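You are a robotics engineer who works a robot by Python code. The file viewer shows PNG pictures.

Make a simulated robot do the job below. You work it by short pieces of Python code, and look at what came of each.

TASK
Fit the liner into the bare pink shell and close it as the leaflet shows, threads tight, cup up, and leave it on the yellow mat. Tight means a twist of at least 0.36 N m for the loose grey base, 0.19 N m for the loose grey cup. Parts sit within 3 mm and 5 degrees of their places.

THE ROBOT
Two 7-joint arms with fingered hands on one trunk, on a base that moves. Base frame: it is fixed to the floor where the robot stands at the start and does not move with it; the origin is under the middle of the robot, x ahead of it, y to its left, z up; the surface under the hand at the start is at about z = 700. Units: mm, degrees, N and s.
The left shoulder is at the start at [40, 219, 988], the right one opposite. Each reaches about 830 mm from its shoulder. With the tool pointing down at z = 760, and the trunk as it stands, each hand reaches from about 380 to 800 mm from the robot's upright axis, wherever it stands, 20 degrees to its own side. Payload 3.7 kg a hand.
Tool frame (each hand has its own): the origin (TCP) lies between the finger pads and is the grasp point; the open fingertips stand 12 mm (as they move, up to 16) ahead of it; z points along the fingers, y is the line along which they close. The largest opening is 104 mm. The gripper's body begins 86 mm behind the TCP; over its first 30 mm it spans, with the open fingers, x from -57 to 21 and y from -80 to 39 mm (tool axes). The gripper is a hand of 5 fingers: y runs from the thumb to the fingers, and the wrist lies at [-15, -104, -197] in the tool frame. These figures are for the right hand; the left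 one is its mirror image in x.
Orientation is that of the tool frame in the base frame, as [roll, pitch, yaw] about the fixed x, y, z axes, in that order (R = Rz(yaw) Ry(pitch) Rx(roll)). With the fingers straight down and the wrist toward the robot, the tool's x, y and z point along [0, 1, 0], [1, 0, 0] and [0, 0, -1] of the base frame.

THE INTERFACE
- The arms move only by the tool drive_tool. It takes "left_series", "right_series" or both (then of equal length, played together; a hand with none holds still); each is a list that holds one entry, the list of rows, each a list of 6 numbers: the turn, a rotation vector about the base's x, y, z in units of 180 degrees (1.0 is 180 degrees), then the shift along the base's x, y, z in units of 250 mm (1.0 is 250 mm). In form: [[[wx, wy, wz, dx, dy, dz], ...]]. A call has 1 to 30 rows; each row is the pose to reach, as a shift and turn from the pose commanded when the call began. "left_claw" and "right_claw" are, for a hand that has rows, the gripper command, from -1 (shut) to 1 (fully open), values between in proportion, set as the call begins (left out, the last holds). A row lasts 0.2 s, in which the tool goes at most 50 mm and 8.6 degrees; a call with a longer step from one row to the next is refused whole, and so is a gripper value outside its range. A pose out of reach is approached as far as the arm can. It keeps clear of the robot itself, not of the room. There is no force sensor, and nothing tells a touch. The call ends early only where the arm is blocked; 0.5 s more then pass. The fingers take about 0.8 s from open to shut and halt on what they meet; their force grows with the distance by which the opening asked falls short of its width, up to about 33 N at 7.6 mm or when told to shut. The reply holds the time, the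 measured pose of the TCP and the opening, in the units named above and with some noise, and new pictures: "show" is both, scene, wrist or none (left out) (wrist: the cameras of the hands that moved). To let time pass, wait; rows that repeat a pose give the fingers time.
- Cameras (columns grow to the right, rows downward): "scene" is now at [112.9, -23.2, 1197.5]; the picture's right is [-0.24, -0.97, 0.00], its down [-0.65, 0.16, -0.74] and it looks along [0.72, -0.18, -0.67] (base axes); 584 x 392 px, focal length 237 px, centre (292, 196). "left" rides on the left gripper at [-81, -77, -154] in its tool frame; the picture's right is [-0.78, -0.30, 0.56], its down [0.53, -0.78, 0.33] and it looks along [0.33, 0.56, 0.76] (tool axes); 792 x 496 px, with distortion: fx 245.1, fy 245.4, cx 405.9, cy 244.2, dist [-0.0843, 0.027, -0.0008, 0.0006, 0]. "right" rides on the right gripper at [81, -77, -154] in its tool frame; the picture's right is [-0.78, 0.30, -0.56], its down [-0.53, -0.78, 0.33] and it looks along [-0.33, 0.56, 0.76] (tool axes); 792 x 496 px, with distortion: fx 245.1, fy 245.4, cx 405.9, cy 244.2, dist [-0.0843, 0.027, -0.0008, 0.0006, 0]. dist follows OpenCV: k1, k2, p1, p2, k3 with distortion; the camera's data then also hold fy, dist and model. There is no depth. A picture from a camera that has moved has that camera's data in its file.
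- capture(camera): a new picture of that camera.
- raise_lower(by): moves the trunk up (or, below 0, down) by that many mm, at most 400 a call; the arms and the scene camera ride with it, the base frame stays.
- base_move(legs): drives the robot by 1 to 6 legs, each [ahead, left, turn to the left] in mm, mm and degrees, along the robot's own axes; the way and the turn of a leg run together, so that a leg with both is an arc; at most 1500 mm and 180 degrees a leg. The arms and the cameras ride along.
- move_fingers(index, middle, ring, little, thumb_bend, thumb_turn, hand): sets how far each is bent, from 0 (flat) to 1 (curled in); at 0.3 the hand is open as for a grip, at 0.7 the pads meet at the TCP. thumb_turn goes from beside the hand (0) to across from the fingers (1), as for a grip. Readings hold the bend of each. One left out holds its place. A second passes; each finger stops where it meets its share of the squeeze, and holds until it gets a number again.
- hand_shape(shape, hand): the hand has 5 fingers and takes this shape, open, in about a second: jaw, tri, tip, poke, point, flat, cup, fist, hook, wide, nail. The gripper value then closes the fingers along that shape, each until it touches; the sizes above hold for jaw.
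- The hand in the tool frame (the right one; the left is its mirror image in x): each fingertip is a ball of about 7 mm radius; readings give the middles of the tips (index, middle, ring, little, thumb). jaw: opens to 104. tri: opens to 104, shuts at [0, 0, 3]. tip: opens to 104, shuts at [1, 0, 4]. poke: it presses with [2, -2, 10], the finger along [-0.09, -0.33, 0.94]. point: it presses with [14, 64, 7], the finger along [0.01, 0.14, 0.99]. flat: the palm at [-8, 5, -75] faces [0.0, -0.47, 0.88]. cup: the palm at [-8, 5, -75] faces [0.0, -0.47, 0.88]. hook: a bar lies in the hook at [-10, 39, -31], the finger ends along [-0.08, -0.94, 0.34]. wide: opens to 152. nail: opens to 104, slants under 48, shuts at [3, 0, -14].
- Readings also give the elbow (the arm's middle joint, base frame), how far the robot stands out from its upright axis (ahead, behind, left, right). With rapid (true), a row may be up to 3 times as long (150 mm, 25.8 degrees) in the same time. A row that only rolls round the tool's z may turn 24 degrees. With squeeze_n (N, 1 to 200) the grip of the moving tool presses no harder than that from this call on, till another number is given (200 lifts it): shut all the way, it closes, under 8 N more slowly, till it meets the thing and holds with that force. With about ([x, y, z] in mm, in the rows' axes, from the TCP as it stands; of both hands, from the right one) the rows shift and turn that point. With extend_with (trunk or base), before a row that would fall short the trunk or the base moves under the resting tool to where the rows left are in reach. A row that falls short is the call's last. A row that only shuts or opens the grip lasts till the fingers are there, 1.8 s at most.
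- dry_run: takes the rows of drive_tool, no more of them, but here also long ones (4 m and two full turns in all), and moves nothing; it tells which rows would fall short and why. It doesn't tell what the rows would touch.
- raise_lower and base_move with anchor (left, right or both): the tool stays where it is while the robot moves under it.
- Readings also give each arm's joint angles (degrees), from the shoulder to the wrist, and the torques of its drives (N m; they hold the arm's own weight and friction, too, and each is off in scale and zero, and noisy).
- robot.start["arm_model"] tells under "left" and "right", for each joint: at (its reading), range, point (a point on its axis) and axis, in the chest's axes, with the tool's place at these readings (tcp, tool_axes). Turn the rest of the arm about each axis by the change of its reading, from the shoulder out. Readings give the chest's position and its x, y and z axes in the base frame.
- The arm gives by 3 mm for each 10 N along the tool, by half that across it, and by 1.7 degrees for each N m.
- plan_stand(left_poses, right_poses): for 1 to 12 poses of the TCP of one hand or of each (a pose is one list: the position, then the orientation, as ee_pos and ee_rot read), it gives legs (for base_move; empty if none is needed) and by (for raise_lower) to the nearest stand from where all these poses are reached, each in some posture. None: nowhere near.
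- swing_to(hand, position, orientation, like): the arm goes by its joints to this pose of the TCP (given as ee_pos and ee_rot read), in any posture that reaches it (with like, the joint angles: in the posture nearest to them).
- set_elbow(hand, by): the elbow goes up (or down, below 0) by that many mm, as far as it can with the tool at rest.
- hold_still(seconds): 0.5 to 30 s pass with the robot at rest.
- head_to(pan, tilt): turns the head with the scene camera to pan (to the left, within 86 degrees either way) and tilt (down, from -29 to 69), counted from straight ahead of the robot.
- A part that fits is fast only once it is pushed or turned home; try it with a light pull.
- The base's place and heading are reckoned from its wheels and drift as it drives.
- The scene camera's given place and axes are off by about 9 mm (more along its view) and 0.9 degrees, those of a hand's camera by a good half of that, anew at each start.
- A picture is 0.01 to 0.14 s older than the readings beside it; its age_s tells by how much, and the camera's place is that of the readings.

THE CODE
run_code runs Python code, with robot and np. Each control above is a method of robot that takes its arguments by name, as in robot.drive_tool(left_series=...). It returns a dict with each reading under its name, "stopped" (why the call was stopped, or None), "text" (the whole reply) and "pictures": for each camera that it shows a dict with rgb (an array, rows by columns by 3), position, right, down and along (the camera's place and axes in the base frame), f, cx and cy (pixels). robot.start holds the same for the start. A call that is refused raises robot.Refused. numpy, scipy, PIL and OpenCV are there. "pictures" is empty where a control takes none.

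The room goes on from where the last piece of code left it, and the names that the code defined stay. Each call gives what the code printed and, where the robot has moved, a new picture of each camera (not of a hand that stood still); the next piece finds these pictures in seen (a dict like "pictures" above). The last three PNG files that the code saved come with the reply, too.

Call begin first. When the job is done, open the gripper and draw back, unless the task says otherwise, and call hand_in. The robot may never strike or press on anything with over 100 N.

Request:
begin()

```text
The code runs in /workdir/runs/start0.
time: 0.0
left_ee_pos: [534.4, 164.0, 1076.6]
left_ee_rot: [-179.9, 0.0, 89.9]
left_width: 103.6
left_shape: jaw
left_bend: [0.3, 0.3, 0.3, 0.3, 0.3, 0.97]
left_fingertips: [[-6.2, 57.7, 3.7], [11.7, 59.0, 3.0], [27.8, 59.6, 0.1], [43.2, 56.8, -19.4], [0.4, -59.1, 3.1]]
left_joint angles: [100.2, 25.4, -45.9, 82.8, 59.1, -115.3, 40.8]
left_joint torques: [14.05, -0.4, 4.47, 1.61, -0.41, 0.84, -0.07]
left_elbow: [324.4, 340.5, 1055.1]
right_ee_pos: [513.8, -236.5, 1084.8]
right_ee_rot: [-179.8, 0.0, 90.0]
right_width: 103.4
right_shape: jaw
right_bend: [0.3, 0.3, 0.3, 0.3, 0.3, 0.97]
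right_fingertips: [[5.9, 58.2, 2.7], [-10.9, 59.1, 4.0], [-27.8, 58.6, 0.2], [-44.0, 56.4, -19.8], [-0.4, -58.9, 1.6]]
right_joint angles: [105.6, 39.3, -53.1, 86.3, -109.1, 110.8, -141.9]
right_joint torques: [14.49, -1.82, 3.81, -0.45, -0.29, -0.8, 0.04]
right_elbow: [283.6, -405.4, 1069.3]
trunk travel left (down, up): [-225.0, 246.0]
robot x, y, heading: [1.4, 0.4, 0.1]
stands out: [610.0, 427.0, 421.0, 487.0]
chest position: [1.2, -0.3, 986.8]
chest axes: [[1.0, 0.0, -0.002], [0.0, 1.0, 0.0004], [0.002, -0.0004, 1.0]]
head pan, tilt: [-14.1, 41.8]
at 0 s; pictures: scene, right, left
```

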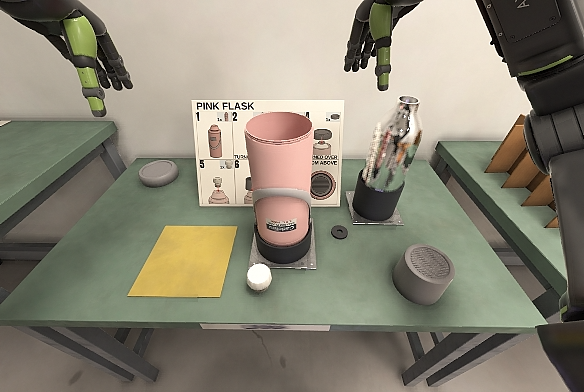

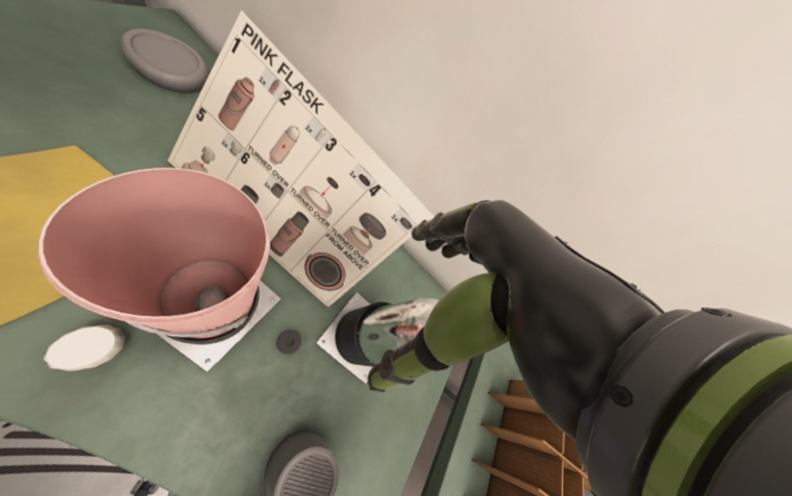

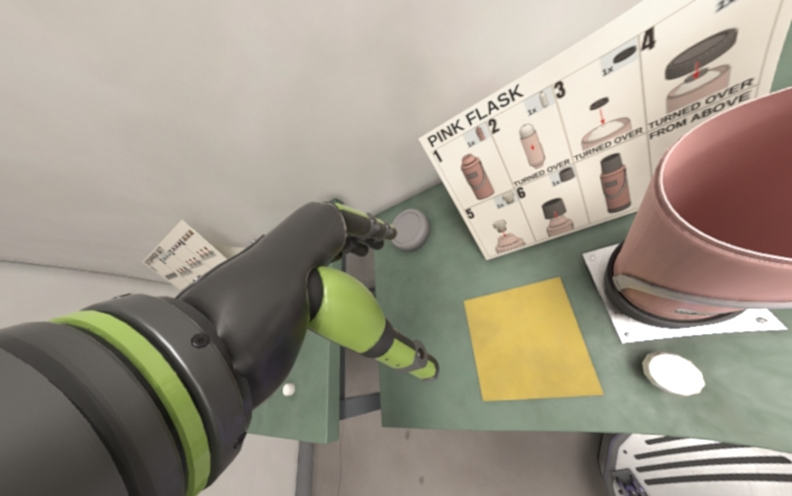

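```python
import numpy as np, cv2
from PIL import Image
print(robot.start.keys())
P=robot.start['pictures']
for k,v in P.items():
    print(k,{a:b for a,b in v.items() if a!='rgb'})
def up(rgb,box,s,name):
    x0,y0,x1,y1=box
    im=Image.fromarray(rgb[y0:y1,x0:x1].astype(np.uint8)).resize((int((x1-x0)*s),int((y1-y0)*s)),Image.BICUBIC)
    im.save(name)
up(P['scene']['rgb'],(100,70,480,330),3.5,'a.png')
up(P['right']['rgb'],(150,0,450,320),4,'b.png')
up(P['left']['rgb'],(400,0,792,280),3.5,'c.png')
print(robot.start['arm_model'])
```

```text
dict_keys(['stopped', 'text', 'time', 'left_ee_pos', 'left_ee_rot', 'left_width', 'left_shape', 'left_bend', 'left_fingertips', 'left_joint angles', 'left_joint torques', 'left_elbow', 'right_ee_pos', 'right_ee_rot', 'right_width', 'right_shape', 'right_bend', 'right_fingertips', 'right_joint angles', 'right_joint torques', 'right_elbow', 'trunk travel left (down, up)', 'robot x, y, heading', 'stands out', 'chest position', 'chest axes', 'head pan, tilt', 'pictures', 'arm_model'])
scene {'position': array([ 112.9,  -23.2, 1197.5]), 'right': array([-2.434e-01, -9.699e-01,  1.000e-04]), 'down': array([-0.6474,  0.1624, -0.7446]), 'along': array([ 0.7222, -0.1813, -0.6675]), 'f': 237.2, 'cx': 292.0, 'cy': 196.0, 'age_s': 0.023}
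right {'position': array([ 435.3, -157.2, 1241.3]), 'right': array([ 0.2979, -0.7757,  0.5563]), 'down': array([-0.7769, -0.5357, -0.3311]), 'along': array([ 0.5548, -0.3335, -0.7622]), 'f': 245.1, 'cx': 405.9, 'cy': 244.2, 'fy': 245.4, 'dist': array([-0.0843,  0.027 , -0.0008,  0.0006,  0.    ]), 'model': 'radial', 'age_s': 0.034}
left {'position': array([ 458. ,   82.8, 1231.4]), 'right': array([-0.2975, -0.7758, -0.5564]), 'down': array([-0.7765,  0.5357, -0.3318]), 'along': array([ 0.5554,  0.3334, -0.7618]), 'f': 245.1, 'cx': 405.9, 'cy': 244.2, 'fy': 245.4, 'dist': array([-0.0843,  0.027 , -0.0008,  0.0006,  0.    ]), 'model': 'radial', 'age_s': 0.048}
{'left': {'at': [100.25, 25.39, -45.94, 82.83, 59.09, -115.3, 40.79], 'range': [[-66.0, 170.0], [-23.0, 147.0], [-147.0, 147.0], [2.0, 144.0], [-164.0, 164.0], [-115.0, 115.0], [-172.0, 172.0]], 'point': [[38.1, 151.0, 0.6], [38.1, 219.5, 0.6], [122.6, 260.3, 16.0], [323.5, 342.6, 66.8], [367.6, 297.4, 138.9], [424.9, 179.9, 289.1], [458.1, 179.8, 245.2]], 'axis': [[0.0, -1.0, 0.0004], [-0.1798, 0.0004, 0.9837], [-0.8887, -0.4288, -0.1623], [0.4225, -0.6286, -0.653], [-0.2874, 0.5903, -0.7543], [-0.5205, -0.7573, -0.3943], [-0.6041, 0.0002, 0.7969]], 'slides': [False, False, False, False, False, False, False], 'tcp': [529.9, 164.8, 92.1], 'tool_axes': [[-0.0001, 1.0, -0.0004], [1.0, 0.0001, 0.0028], [0.0028, -0.0004, -1.0]]}, 'right': {'at': [105.58, 39.27, -53.08, 86.31, -109.13, 110.78, -141.9], 'range': [[-66.0, 170.0], [-23.0, 147.0], [-147.0, 147.0], [2.0, 144.0], [-164.0, 164.0], [-115.0, 115.0], [-172.0, 172.0]], 'point': [[38.1, -150.2, 0.7], [38.1, -218.7, 0.8], [109.0, -279.0, 20.7], [281.0, -407.1, 81.6], [330.3, -366.4, 153.0], [404.3, -251.5, 297.7], [437.5, -251.5, 253.9]], 'axis': [[0.0, -1.0, 0.0004],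 [0.2705, -0.0004, -0.9627], [0.7453, -0.6329, 0.2097], [-0.5824, -0.4648, 0.6669], [0.3719, 0.5772, 0.727], [-0.4921, 0.7867, -0.3729], [0.6039, 0.0, -0.797]], 'slides': [False, False, False, False, False, False, False], 'tcp': [509.3, -236.5, 100.7], 'tool_axes': [[-0.0003, 1.0, -0.0003], [1.0, 0.0003, 0.0027], [0.0027, -0.0003, -1.0]]}}
at 0 s; pictures: a.png, b.png, c.png
```

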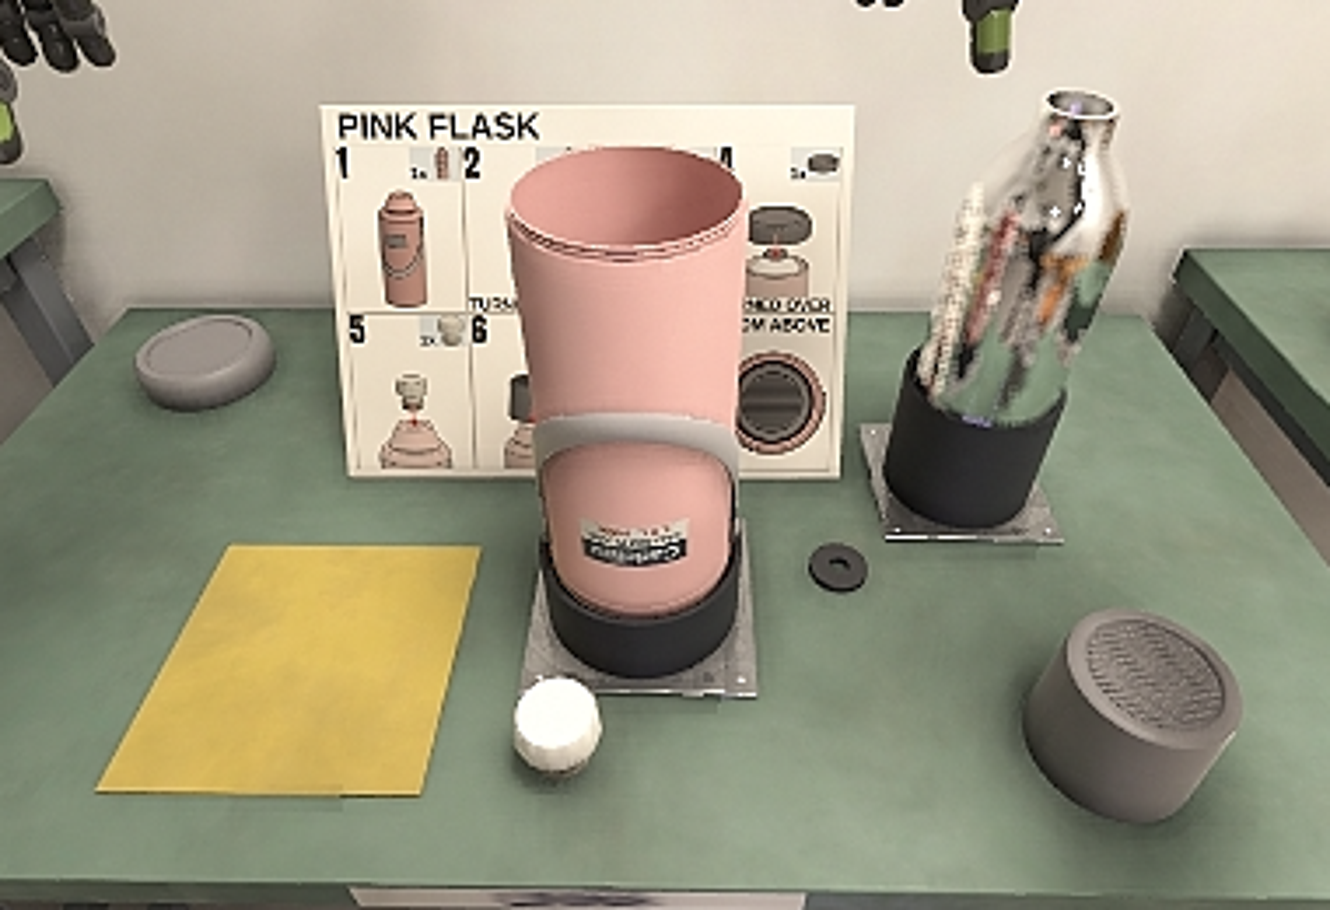

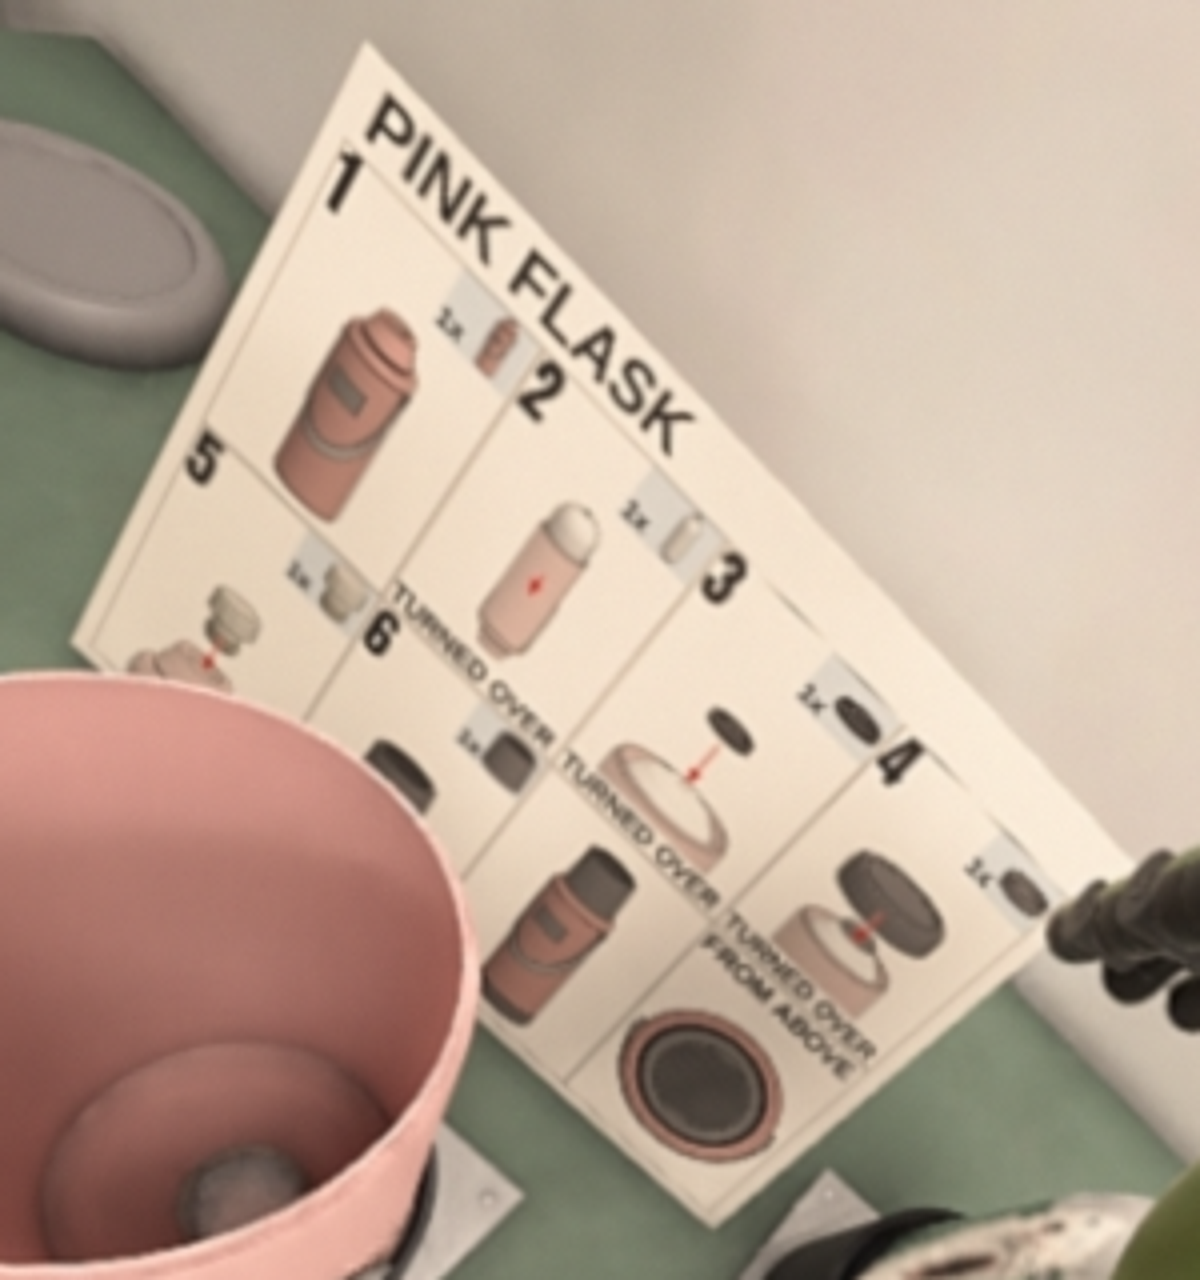

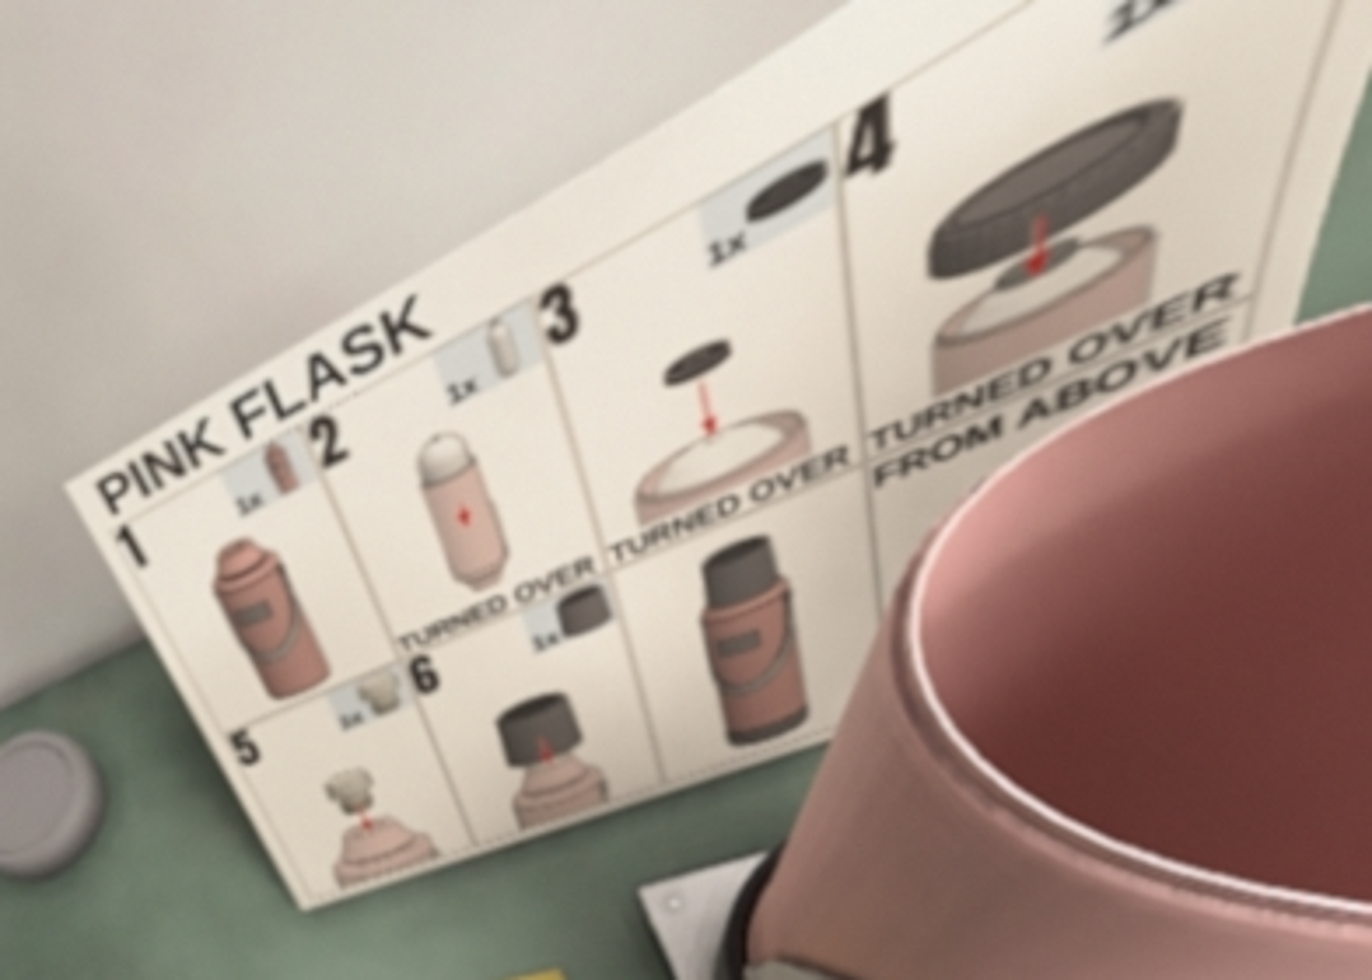

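```python
from scipy.spatial.transform import Rotation as Rot
from scipy.optimize import least_squares
import time, json
np.set_printoptions(precision=2,suppress=True,linewidth=160)
def camR(c):
    M=np.stack([c['right'],c['down'],c['along']],1).astype(float)
    u,s,vt=np.linalg.svd(M); return u@vt
def Kd(c):
    K=np.array([[c['f'],0,c['cx']],[0,c.get('fy',c['f']),c['cy']],[0,0,1.]])
    d=np.array(c.get('dist',np.zeros(5)),float); return K,d
def proj(c,X):
    X=np.atleast_2d(np.array(X,float)); q=(X-c['position'])@camR(c)
    K,d=Kd(c); x=q[:,0]/q[:,2]; y=q[:,1]/q[:,2]; r2=x*x+y*y
    k=1+d[0]*r2+d[1]*r2**2+d[4]*r2**3
    xd=x*k+2*d[2]*x*y+d[3]*(r2+2*x*x); yd=y*k+d[2]*(r2+2*y*y)+2*d[3]*x*y
    return np.stack([K[0,0]*xd+K[0,2],K[1,1]*yd+K[1,2]],1)
def rays(c,uv):
    uv=np.atleast_2d(np.array(uv,float)); K,d=Kd(c)
    n=cv2.undistortPointsIter(uv.reshape(-1,1,2),K,d,None,None,(cv2.TERM_CRITERIA_COUNT|cv2.TERM_CRITERIA_EPS,100,1e-9)).reshape(-1,2)
    v=np.c_[n,np.ones(len(n))]@camR(c).T
    return v/np.linalg.norm(v,axis=1,keepdims=True)
def onz(c,uv,z):
    v=rays(c,uv); t=(z-c['position'][2])/v[:,2]; return c['position']+v*t[:,None]
def tri(obs):
    A=np.zeros((3,3));b=np.zeros(3)
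    for c,uv in obs:
        v=rays(c,uv)[0]; M=np.eye(3)-np.outer(v,v); A+=M; b+=M@c['position']
    X=np.linalg.solve(A,b)
    return X,[np.round(proj(c,X)[0]-uv,1) for c,uv in obs]
S0=P['scene'];R0=P['right'];L0=P['left']
for n,uv in dict(mat1=(165,226),mat2=(237,226),mat3=(220,297),mat4=(128,296),pad=(339,232),stop=(259,285),cup=(422,285),base=(158,175),pl1=(247,268),pl2=(316,268),lp1=(353,224),lp2=(403,224),t1=(137,159),t2=(426,160),t3=(0,320),t4=(537,328),lf1=(199,206),lf2=(340,206)).items():
    print(n,onz(S0,uv,700)[0])
a=robot.head_to(pan=40,tilt=40); Image.fromarray(a['pictures']['scene']['rgb']).resize((1168,784),Image.BICUBIC).save('a.png')
a=robot.head_to(pan=-60,tilt=40); Image.fromarray(a['pictures']['scene']['rgb']).resize((1168,784),Image.BICUBIC).save('b.png')
a=robot.head_to(pan=-10,tilt=45); print(a['text'])
```

```text
mat1 [616.23 210.98 700.  ]
mat2 [567.99  18.69 700.  ]
mat3 [375.86  68.89 700.  ]
mat4 [425.93 259.53 700.  ]
pad [ 479.88 -245.56  700.  ]
stop [382.51 -15.55 700.  ]
cup [ 294.64 -365.76  700.  ]
base [871.22 268.09 700.  ]
pl1 [431.3    5.75 700.  ]
pl2 [ 391.89 -151.35  700.  ]
lp1 [ 497.   -294.27  700.  ]
lp2 [ 463.22 -428.94  700.  ]
t1 [999.13 362.21 700.  ]
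t2 [ 725.74 -699.68  700.  ]
t3 [434.59 493.47 700.  ]
t4 [ 163.72 -525.75  700.  ]
lf1 [675.48 123.31 700.  ]
lf2 [ 572.52 -287.11  700.  ]
time: 5.4
left_ee_pos: [534.6, 163.8, 1076.6]
left_ee_rot: [-179.9, -0.1, 89.9]
left_width: 103.6
left_shape: jaw
left_bend: [0.3, 0.3, 0.3, 0.3, 0.3, 0.97]
left_fingertips: [[-6.2, 57.7, 3.7], [11.7, 59.0, 3.0], [27.8, 59.6, 0.1], [43.2, 56.8, -19.4], [0.4, -59.1, 3.1]]
left_joint angles: [100.3, 25.3, -46.0, 82.7, 59.1, -115.3, 40.8]
left_joint torques: [13.83, 0.15, 4.61, 1.93, -0.38, 0.89, -0.02]
left_elbow: [324.4, 340.5, 1055.1]
right_ee_pos: [513.9, -236.8, 1084.6]
right_ee_rot: [-179.8, -0.1, 90.0]
right_width: 103.4
right_shape: jaw
right_bend: [0.3, 0.3, 0.3, 0.3, 0.3, 0.97]
right_fingertips: [[5.9, 58.2, 2.7], [-10.9, 59.1, 4.0], [-27.8, 58.6, 0.2], [-44.0, 56.4, -19.8], [-0.4, -58.9, 1.6]]
right_joint angles: [105.6, 39.3, -53.1, 86.2, -109.1, 110.8, -141.9]
right_joint torques: [14.26, -1.8, 3.14, -0.81, -0.26, -0.77, -0.06]
right_elbow: [283.6, -405.4, 1069.3]
trunk travel left (down, up): [-225.0, 246.0]
robot x, y, heading: [1.4, 0.4, 0.1]
stands out: [610.0, 427.0, 421.0, 487.0]
chest position: [1.2, -0.3, 986.8]
chest axes: [[1.0, 0.0, -0.002], [0.0, 1.0, 0.0004], [0.002, -0.0004, 1.0]]
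head pan, tilt: [-10.1, 45.1]
at 5 s; pictures: scene, a.png, b.png
```

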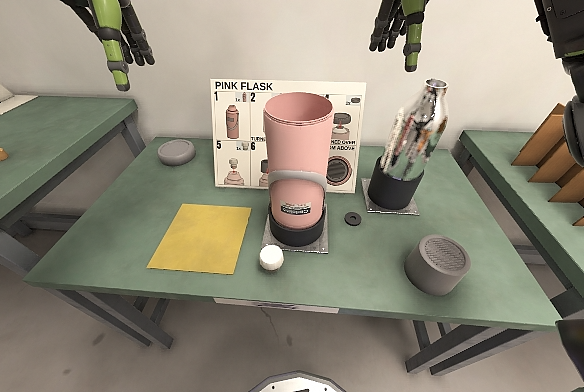

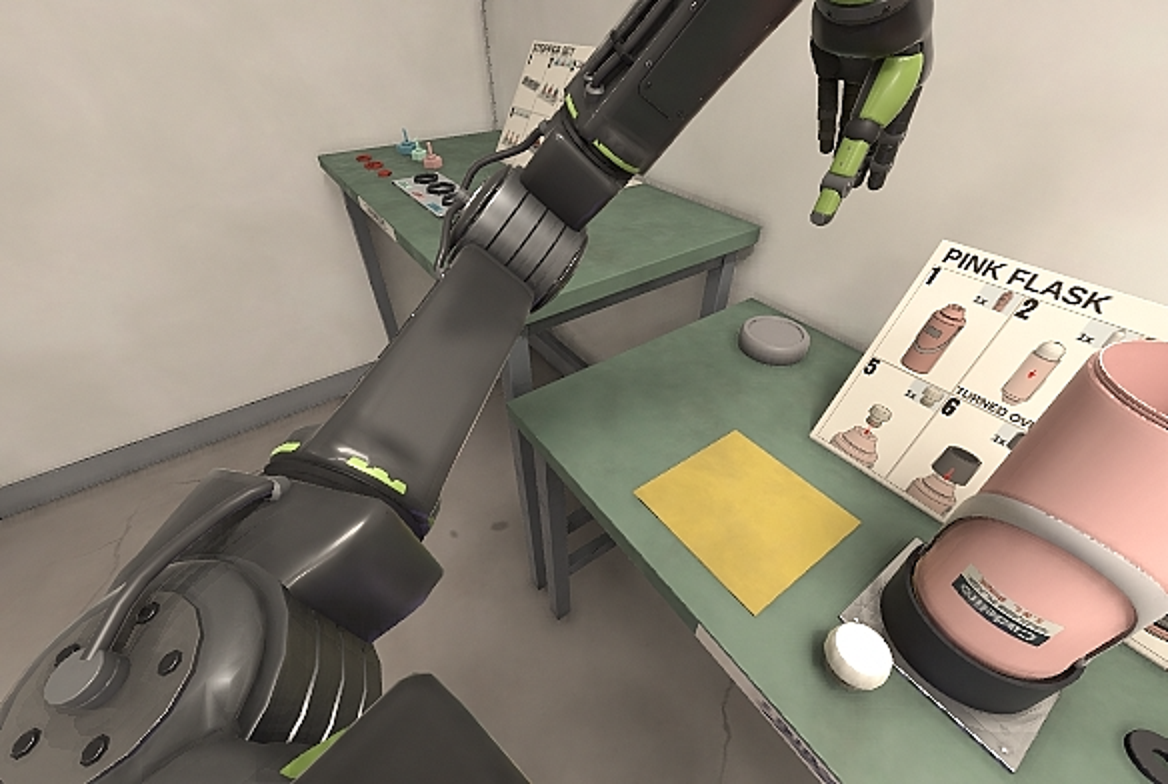

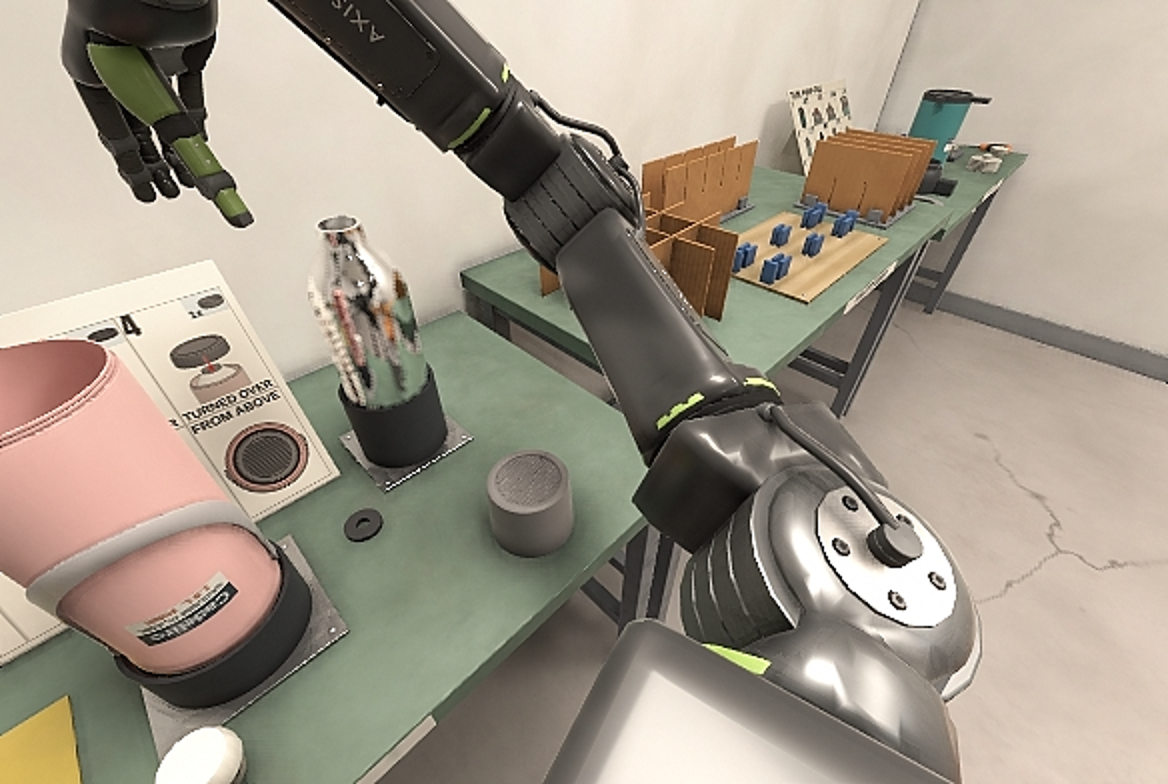

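```python
def zoom(c,box,s,name,pts=None,step=20,curves=None,gamma=1.0):
    rgb=c['rgb'] if isinstance(c,dict) else c
    x0,y0,x1,y1=[int(v) for v in box]
    x0=max(x0,0);y0=max(y0,0);x1=min(x1,rgb.shape[1]);y1=min(y1,rgb.shape[0])
    sub=rgb[y0:y1,x0:x1].astype(np.uint8)
    if gamma!=1: sub=(255*(sub/255.)**gamma).astype(np.uint8)
    im=cv2.resize(sub,None,fx=s,fy=s,interpolation=cv2.INTER_CUBIC)
    f=lambda p:(int(round((p[0]-x0+0.5)*s-0.5)),int(round((p[1]-y0+0.5)*s-0.5)))
    if step:
        for x in range((x0//step+1)*step,x1,step):
            X=f((x,0))[0]; cv2.line(im,(X,0),(X,8),(0,0,255),1); cv2.putText(im,str(x),(X-12,20),0,0.38,(0,0,255),1)
            for y in range((y0//step+1)*step,y1,step):
                cv2.circle(im,f((x,y)),1,(0,255,255),-1)
        for y in range((y0//step+1)*step,y1,step):
            Y=f((0,y))[1]; cv2.line(im,(0,Y),(8,Y),(0,0,255),1); cv2.putText(im,str(y),(10,Y+4),0,0.38,(0,0,255),1)
    if pts is not None:
        for p in pts: cv2.drawMarker(im,f(p),(255,0,0),cv2.MARKER_CROSS,9,1)
    if curves is not None:
        for cu in curves:
            for p in cu:
                if np.all(np.abs(p)<5000): cv2.circle(im,f(p),1,(0,255,0),-1)
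    if name: Image.fromarray(im).save(name)
    return im
zoom(S0,(230,80,470,320),5,'a.png')
zoom(R0,(20,150,450,496),3,'b.png')
zoom(L0,(370,60,792,420),3,'c.png')
```

```text
at 5 s; pictures: a.png, b.png, c.png
```

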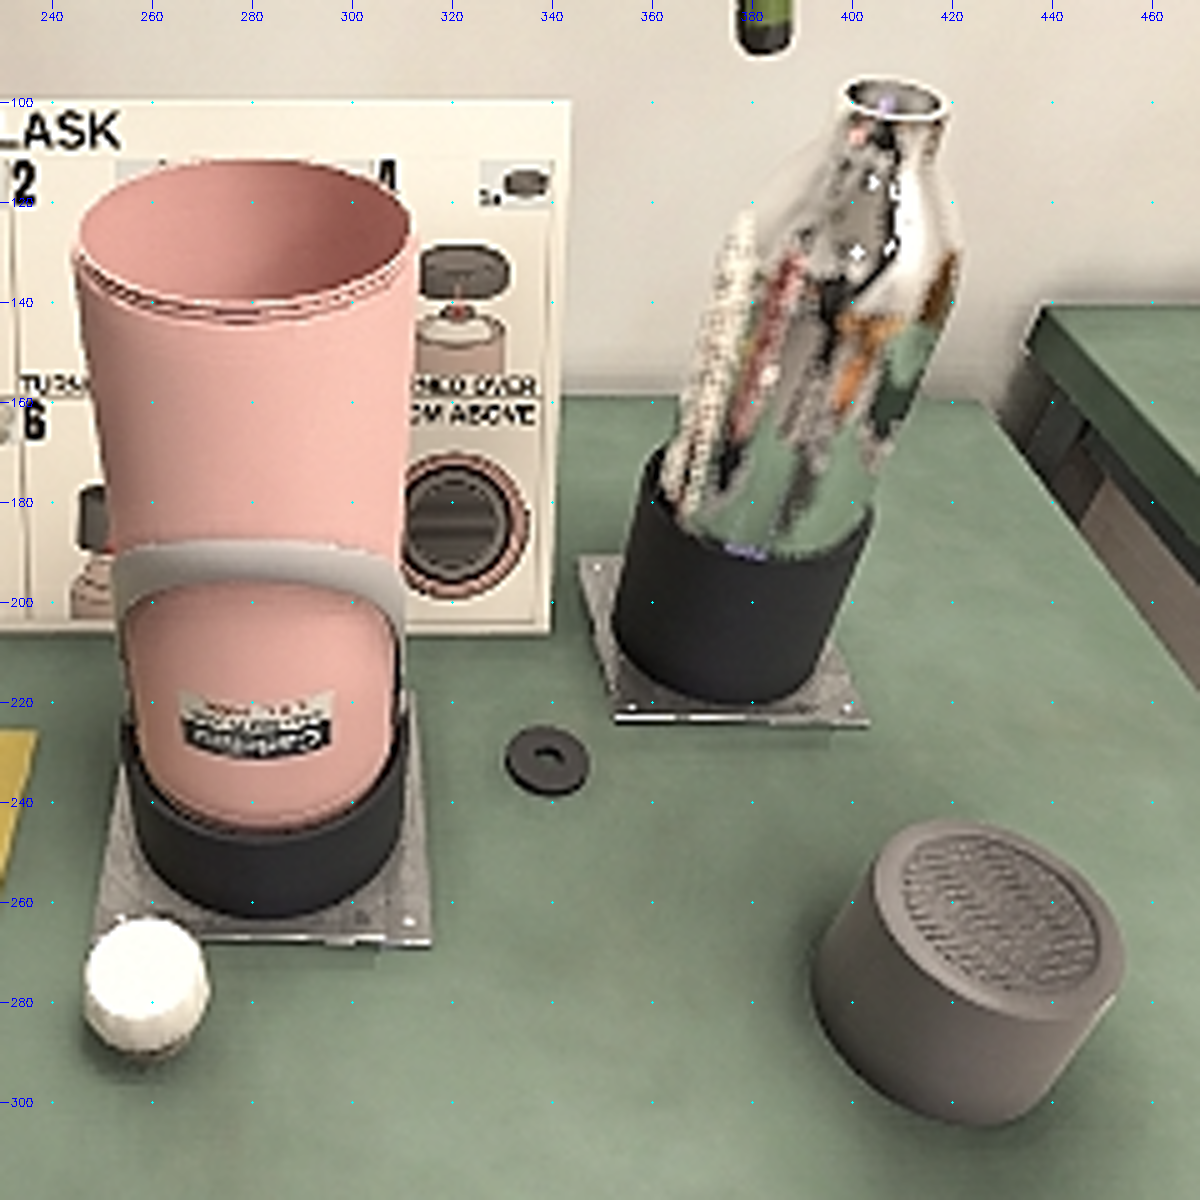

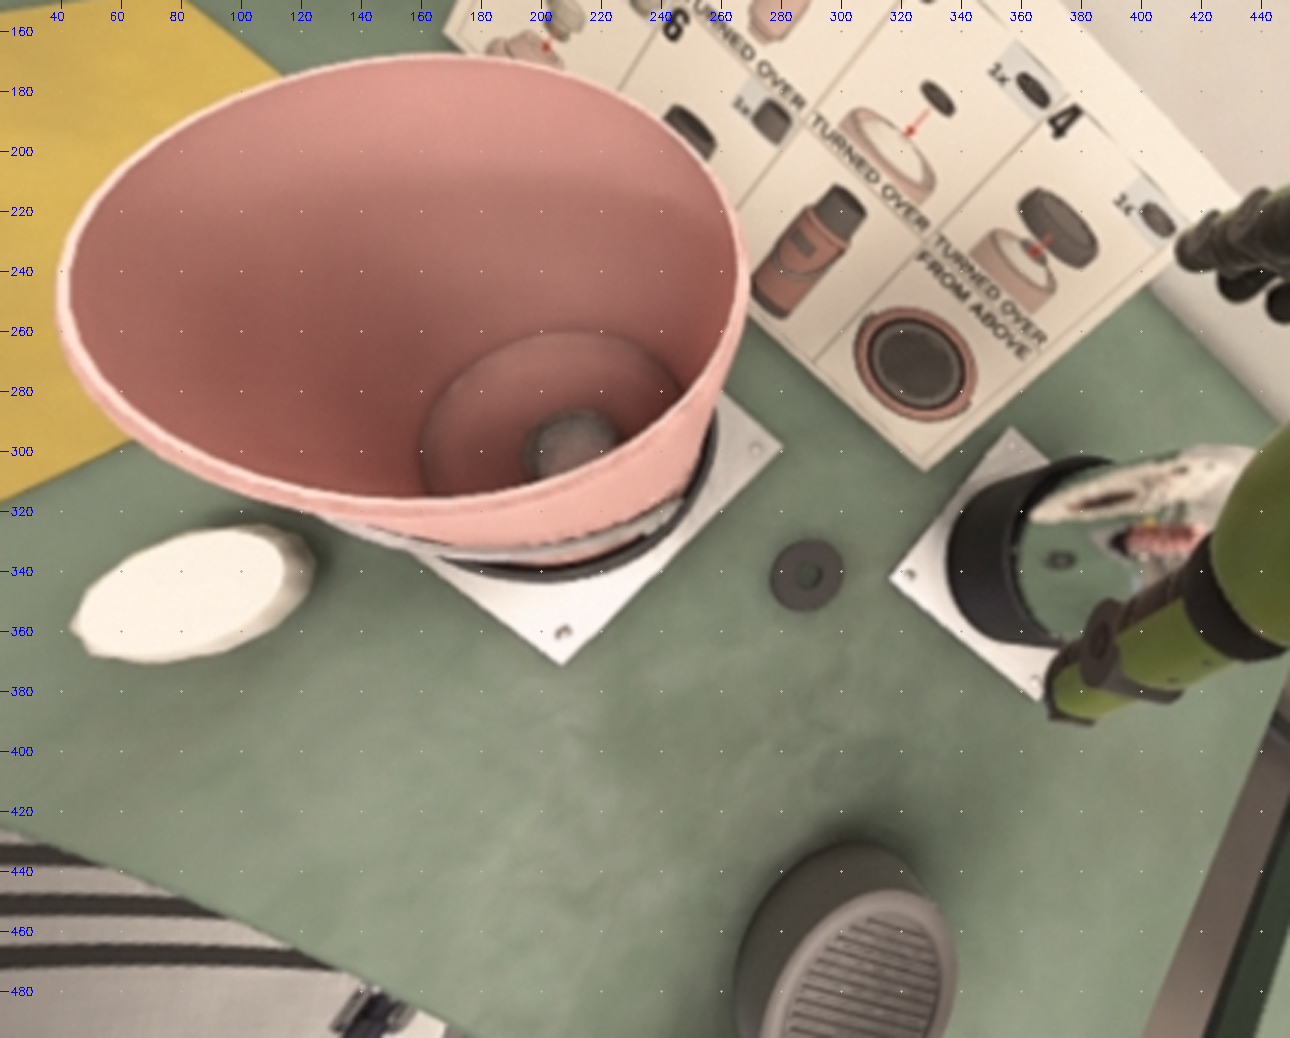

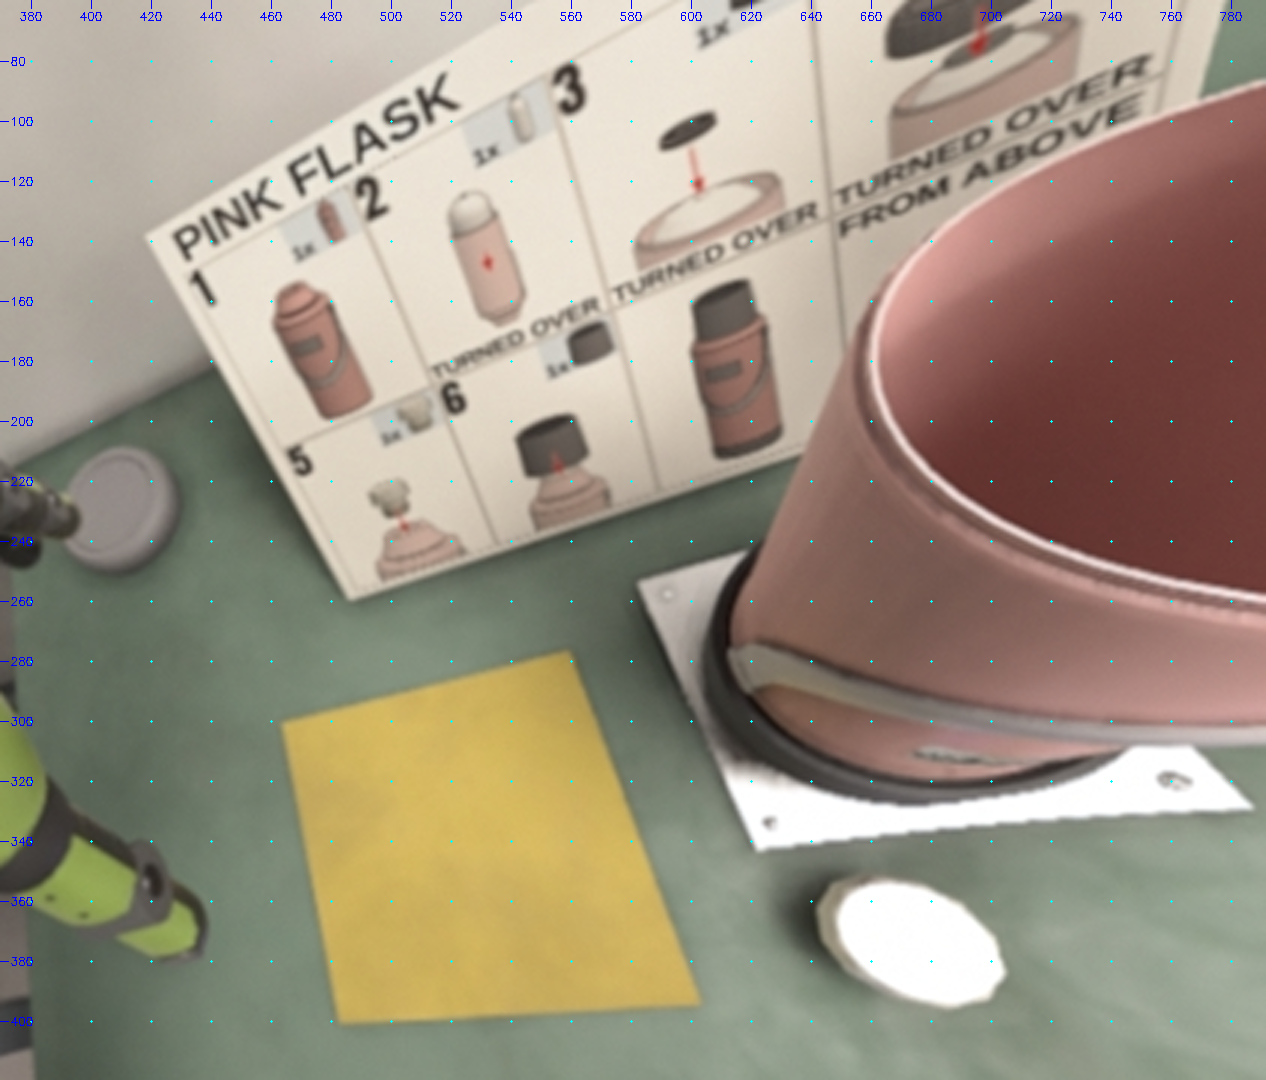

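```python
print('plate corner near right',tri([(S0,(316,268)),(R0,(207,371)),(L0,(787,329))]))
print('pad',tri([(S0,(339,231.5)),(R0,(288.7,341.3))]))
print('mat2',tri([(S0,(237,225.5)),(L0,(559.5,276.5))]))
print('mat1',tri([(S0,(165,225.5)),(L0,(463.5,300.5))]))
print('mat3',tri([(S0,(220,297)),(L0,(603,394))]))
print('mat4',tri([(S0,(128,296)),(L0,(482.5,400.5))]))
print('leaf TL',tri([(S0,(191.5,100)),(L0,(418,138)),(R0,(241.5,10))]))
print('leaf BL',tri([(S0,(199,206)),(L0,(486.5,260)),(R0,(167.5,160))]))
print('leaf BR',tri([(S0,(339.5,206)),(R0,(328,306.5))]))
print('liner plate NL',tri([(S0,(352.8,223)),(R0,(316,342))]))
def circ(p,n=360):
    t=np.linspace(0,2*np.pi,n,endpoint=False); return np.c_[p[0]+p[3]*np.cos(t),p[1]+p[3]*np.sin(t),np.full(n,p[2])]
def cres(c,uv,p):
    X=onz(c,uv,p[2]); d=X[:,:2]-p[:2]; r=np.linalg.norm(d,axis=1)
    Y=np.c_[p[:2]+d/r[:,None]*p[3],np.full(len(r),p[2])]
    T=np.c_[-d[:,1],d[:,0],0*r]/r[:,None]
    a=proj(c,Y); b=proj(c,Y+T*0.1)-a; b/=np.linalg.norm(b,axis=1)[:,None]
    e=np.array(uv)-a
    return e[:,0]*b[:,1]-e[:,1]*b[:,0]
def fitc(obs,p0,fix={}):
    p0=np.array(p0,float); idx=[i for i in range(4) if i not in fix]
    def full(x):
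        p=p0.copy(); p[idx]=x
        for k,v in fix.items(): p[k]=v
        return p
    r=least_squares(lambda x:np.concatenate([cres(c,np.array(uv,float),full(x)) for c,uv in obs]),p0[idx],loss='soft_l1')
    return full(r.x),np.sqrt(np.mean(r.fun**2))
sh_S=[(245.5,127),(260,114.5),(280,111.5),(300,114),(312,124),(300,136),(280,140),(260,138)]
sh_R=[(40,250),(60,206),(100,179),(160,168),(220,178),(260,213),(267,245),(250,280),(200,311),(160,316),(100,305),(60,282)]
sh_L=[(661,180),(680,141),(720,112),(780,90),(680,219),(720,244),(780,258)]
print(fitc([(S0,sh_S),(R0,sh_R),(L0,sh_L)],[480,-90,1000,55]))
print(fitc([(R0,sh_R),(L0,sh_L)],[480,-90,1000,55]))
print('cup top',fitc([(S0,[(404.5,254),(420,244),(440,249),(454,268),(440,283),(420,279)]),(R0,[(320,446),(337,465),(300,452),(280,478)])],[300,-330,770,45]))
print('cup bottom',fitc([(S0,[(392,276),(400,291),(420,303.5),(435,302)])],[300,-330,700,45],{2:700}))
print('pad',fitc([(S0,[(330.7,231.7),(339,225),(347.3,232),(340,238)])],[480,-245,700,20],{2:704}))
print('holder liner bottom',fitc([(S0,[(352,204),(360,214),(380,220),(390,217)])],[520,-350,706,50],{2:706}))
print('holder shell bottom',fitc([(S0,[(257,245),(265,257.5),(280,262.5),(300,258),(309,246)])],[480,-90,706,50],{2:706}))
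```

```text
plate corner near right (array([ 391.83, -142.82,  695.31]), [array([-3.6,  1.9]), array([ 3.8, -3.7]), array([20.5,  2.9])])
pad (array([ 474.43, -237.4 ,  711.34]), [array([-1.5, -0.1]), array([1.3, 1.6])])
mat2 (array([581.15,  28.9 , 684.09]), [array([-3.1,  1.4]), array([ 3.7, -3.4])])
mat1 (array([631.03, 227.05, 686.73]), [array([-3.6,  0.8]), array([ 3.1, -2.6])])
mat3 (array([382.96,  80.91, 682.73]), [array([-4.1,  1.8]), array([ 4.5, -3.4])])
mat4 (array([434.34, 277.83, 686.1 ]), [array([-5.2,  1.3]), array([ 3.8, -3. ])])
leaf TL (array([818.99,  97.49, 963.26]), [array([-5.9, -0.9]), array([ 5.8, -2.1]), array([4.2, 2.7])])
leaf BL (array([674.56, 134.91, 702.34]), [array([-4.3,  0.3]), array([4.5, 0. ]), array([ 4.1, -0.6])])
leaf BR (array([ 567.68, -276.92,  707.47]), [array([-1.7, -0.1]), array([1.5, 1.8])])
liner plate NL (array([ 493.81, -285.95,  710.1 ]), [array([-1.5, -0. ]), array([1.2, 1.5])])
(array([ 489.67,  -80.1 , 1015.83,   61.38]), np.float64(4.445756337019245))
(array([ 489.34,  -79.41, 1013.67,   61.24]), np.float64(4.078228844815221))
cup top (array([ 303.83, -350.81,  782.8 ,   46.11]), np.float64(0.9451569721830371))
cup bottom (array([ 307.16, -360.81,  700.  ,   52.64]), np.float64(0.23188273210949703))
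pad (array([ 479.25, -244.47,  704.  ,   22.26]), np.float64(0.04732096005370325))
holder liner bottom (array([ 549.49, -382.32,  706.  ,   62.36]), np.float64(0.11272212536353818))
holder shell bottom (array([486.78, -94.14, 706.  ,  68.17]), np.float64(0.1672463596770771))
at 5 s; pictures: none, as the robot has not moved
```

```python
def RPY(r): return Rot.from_euler('xyz',r,degrees=True).as_matrix()
def toRPY(R): return Rot.from_matrix(R).as_euler('xyz',degrees=True)
def Rax(ax,deg):
    ax={'x':[1,0,0],'y':[0,1,0],'z':[0,0,1]}.get(ax,ax) if isinstance(ax,str) else ax
    ax=np.array(ax,float); return Rot.from_rotvec(ax/np.linalg.norm(ax)*np.radians(deg)).as_matrix()
DOWN=np.array([[0,1,0],[1,0,0],[0,0,-1.]]).T
last=a; CMD={}
def meas(h,r=None):
    r=r or last; return np.array(r[h+'_ee_pos'],float),RPY(r[h+'_ee_rot'])
def sync(h=None):
    for k in ([h] if h else ['left','right']): CMD[k]=meas(k)
sync()
def upd(r):
    global last; last=r
    if r.get('stopped'): print('STOPPED:',r['stopped'])
    return r
def st(h=None):
    for k in ([h] if h else ['left','right']):
        p,R=meas(k); cp,cR=CMD[k]
        print(k,'pos',p,'rpy',np.array(last[k+'_ee_rot']),'w',last[k+'_width'],'err',p-cp,np.degrees(Rot.from_matrix(R@cR.T).as_rotvec()),'\n   q',last[k+'_joint angles'],'tq',last[k+'_joint torques'],'bend',last[k+'_bend'],'elbow',last[k+'_elbow'])
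def torows(h,poses):
    p0,R0_=CMD[h]
    return [list(map(float,np.r_[Rot.from_matrix(R@R0_.T).as_rotvec()/np.pi,(np.array(p)-p0)/250])) for p,R in poses]
def interp(a,b,step=25,astep=6,n=None,smooth=True):
    (p0,Ra),(p1,Rb)=a,b; p0=np.array(p0,float); p1=np.array(p1,float)
    rv=Rot.from_matrix(Rb@Ra.T).as_rotvec()
    if n is None:
        n=max(1,int(np.ceil(max(np.linalg.norm(p1-p0)/step,np.degrees(np.linalg.norm(rv))/astep))))
        if smooth and n>2:
            w=np.r_[0.35,0.7,np.ones(n-2),0.7,0.35]
        else: w=np.ones(n)
    else: w=np.ones(n)
    s=np.cumsum(w)/w.sum()
    return [(p0+(p1-p0)*t,Rot.from_rotvec(rv*t).as_matrix()@Ra) for t in s]
def play(paths,claw={},**kw):
    n=max(len(v) for v in paths.values())
    paths={h:list(v)+[v[-1]]*(n-len(v)) for h,v in paths.items()}
    for i in range(0,n,30):
        args=dict(kw)
        for h,v in paths.items():
            args[h+'_series']=[torows(h,v[i:i+30])]
            if i==0 and claw.get(h) is not None: args[h+'_claw']=float(claw[h])
        r=upd(robot.drive_tool(**args))
        if r.get('stopped'):
            for h in paths: sync(h)
            return r
        for h,v in paths.items(): CMD[h]=(np.array(v[i:i+30][-1][0],float),v[i:i+30][-1][1])
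    return r
def mv(h,p=None,R=None,d=None,step=25,astep=6,claw=None,n=None,**kw):
    p0,R0_=CMD[h]
    p=p0 if p is None else np.array(p,float)
    if d is not None: p=p+np.array(d,float)
    R=R0_ if R is None else R
    return play({h:interp(CMD[h],(p,R),step,astep,n)},{h:claw},**kw)
def dry(h,poses,step=40,astep=8):
    r=robot.dry_run(**{h+'_series':[torows(h,poses)]}); return r['text']
def trunk(by,**kw):
    r=upd(robot.raise_lower(by=by,**kw)); sync(); return r
def swing(h,p,R,like=None):
    kw={} if like is None else {'like':[float(x) for x in like]}
    r=upd(robot.swing_to(hand=h,position=[float(x) for x in p],orientation=[float(x) for x in toRPY(R)],**kw)); CMD[h]=(np.array(p,float),R)
    if r.get('stopped'): sync(h)
    return r
VIEWS=[]
def cap(cam,keep=True):
    r=upd(robot.capture(camera=cam)); c=dict(r['pictures'][cam]); c['cam']=cam
    c['read']={k:v for k,v in r.items() if k not in('pictures','text')}
    if keep: c['id']=len(VIEWS); VIEWS.append(c)
    return c
for k in ['scene','left','right']: cap(k)
r=trunk(150); print(r['text'])
for k in ['scene','left','right']: cap(k)
```

```text
time: 7.8
left_ee_pos: [534.3, 164.6, 1225.7]
left_ee_rot: [-179.9, -0.1, 89.9]
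left_width: 103.6
left_shape: jaw
left_bend: [0.3, 0.3, 0.3, 0.3, 0.3, 0.97]
left_fingertips: [[-6.2, 57.7, 3.7], [11.7, 59.0, 3.0], [27.8, 59.6, 0.1], [43.2, 56.8, -19.4], [0.4, -59.1, 3.1]]
left_joint angles: [99.9, 25.5, -45.9, 83.3, 59.1, -115.3, 41.0]
left_joint torques: [14.12, -0.36, 4.51, 1.58, -0.34, 0.76, -0.11]
left_elbow: [325.1, 343.5, 1202.0]
right_ee_pos: [514.8, -237.2, 1234.1]
right_ee_rot: [-179.8, -0.1, 90.0]
right_width: 103.4
right_shape: jaw
right_bend: [0.3, 0.3, 0.3, 0.3, 0.3, 0.97]
right_fingertips: [[5.9, 58.2, 2.7], [-10.9, 59.1, 4.0], [-27.8, 58.6, 0.2], [-44.0, 56.4, -19.8], [-0.4, -58.9, 1.6]]
right_joint angles: [105.1, 39.4, -52.8, 86.8, -109.2, 110.8, -141.7]
right_joint torques: [14.62, -2.52, 3.79, -0.49, -0.17, -0.73, -0.08]
right_elbow: [283.8, -406.0, 1216.2]
trunk travel left (down, up): [-375.0, 96.0]
robot x, y, heading: [1.4, 0.4, 0.1]
stands out: [611.0, 358.0, 422.0, 488.0]
chest position: [4.3, -0.0, 1138.1]
chest axes: [[1.0, 0.0, -0.0028], [0.0, 1.0, 0.0005], [0.0028, -0.0005, 1.0]]
head pan, tilt: [-10.1, 45.1]
at 8 s; pictures: scene, right, left
```

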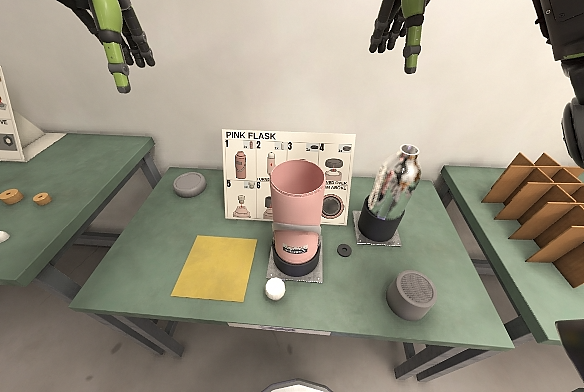

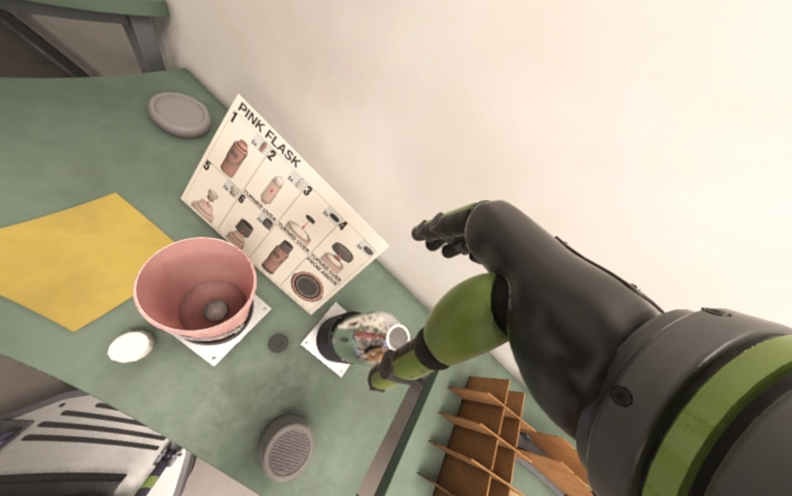

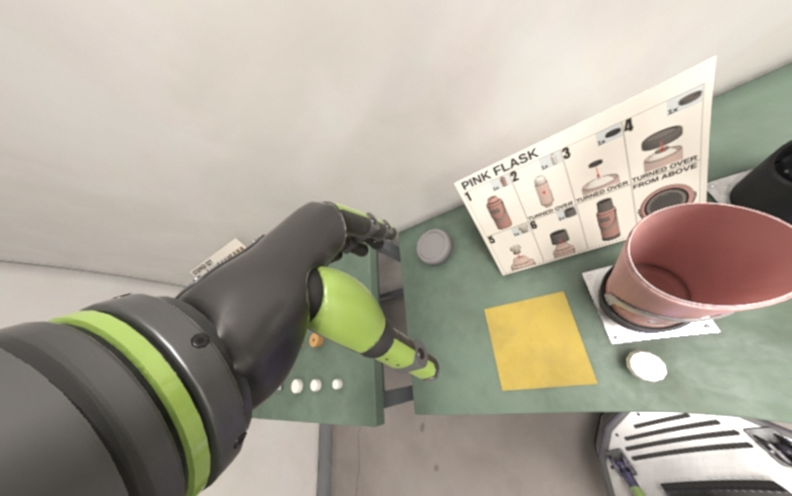

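```python
Lposes=[((500,140,1130),DOWN),
 ((500,160,1130),Rax('z',-35)@DOWN),
 ((520,150,1130),Rax('z',25)@DOWN),
 ((520,200,1130),Rax('y',-25)@DOWN),
 ((520,220,980),Rax('z',-20)@Rax('y',-25)@DOWN),
 ((520,260,900),Rax('z',-10)@DOWN),
 ((520,260,1000),Rax('z',-50)@DOWN)]
Rposes=[((480,-240,1140),DOWN),
 ((480,-260,1140),Rax('z',35)@DOWN),
 ((500,-260,1140),Rax('z',-25)@DOWN),
 ((500,-280,1140),Rax('y',-25)@DOWN),
 ((420,-200,1140),Rax('z',-30)@Rax('y',-20)@DOWN),
 ((520,-330,1140),Rax('z',20)@Rax('y',-10)@DOWN)]
for h,ps in (('left',Lposes),('right',Rposes)):
    path=[];cur=CMD[h]
    for p in ps:
        path+=interp(cur,p,n=3);cur=p
    print(h,dry(h,path)[:900])
```

```text
left every row is in reach
left fingertips at the last pose, as now bent (base frame): [[551.0, 212.0, 999.0], [565.0, 222.0, 998.0], [579.0, 232.0, 1002.0], [588.0, 244.0, 1021.0], [481.0, 305.0, 1000.0]]
right every row is in reach
right fingertips at the last pose, as now bent (base frame): [[570.0, -304.0, 1150.0], [577.0, -320.0, 1149.0], [582.0, -336.0, 1153.0], [582.0, -352.0, 1171.0], [463.0, -350.0, 1130.0]]
at 8 s; pictures: scene
```

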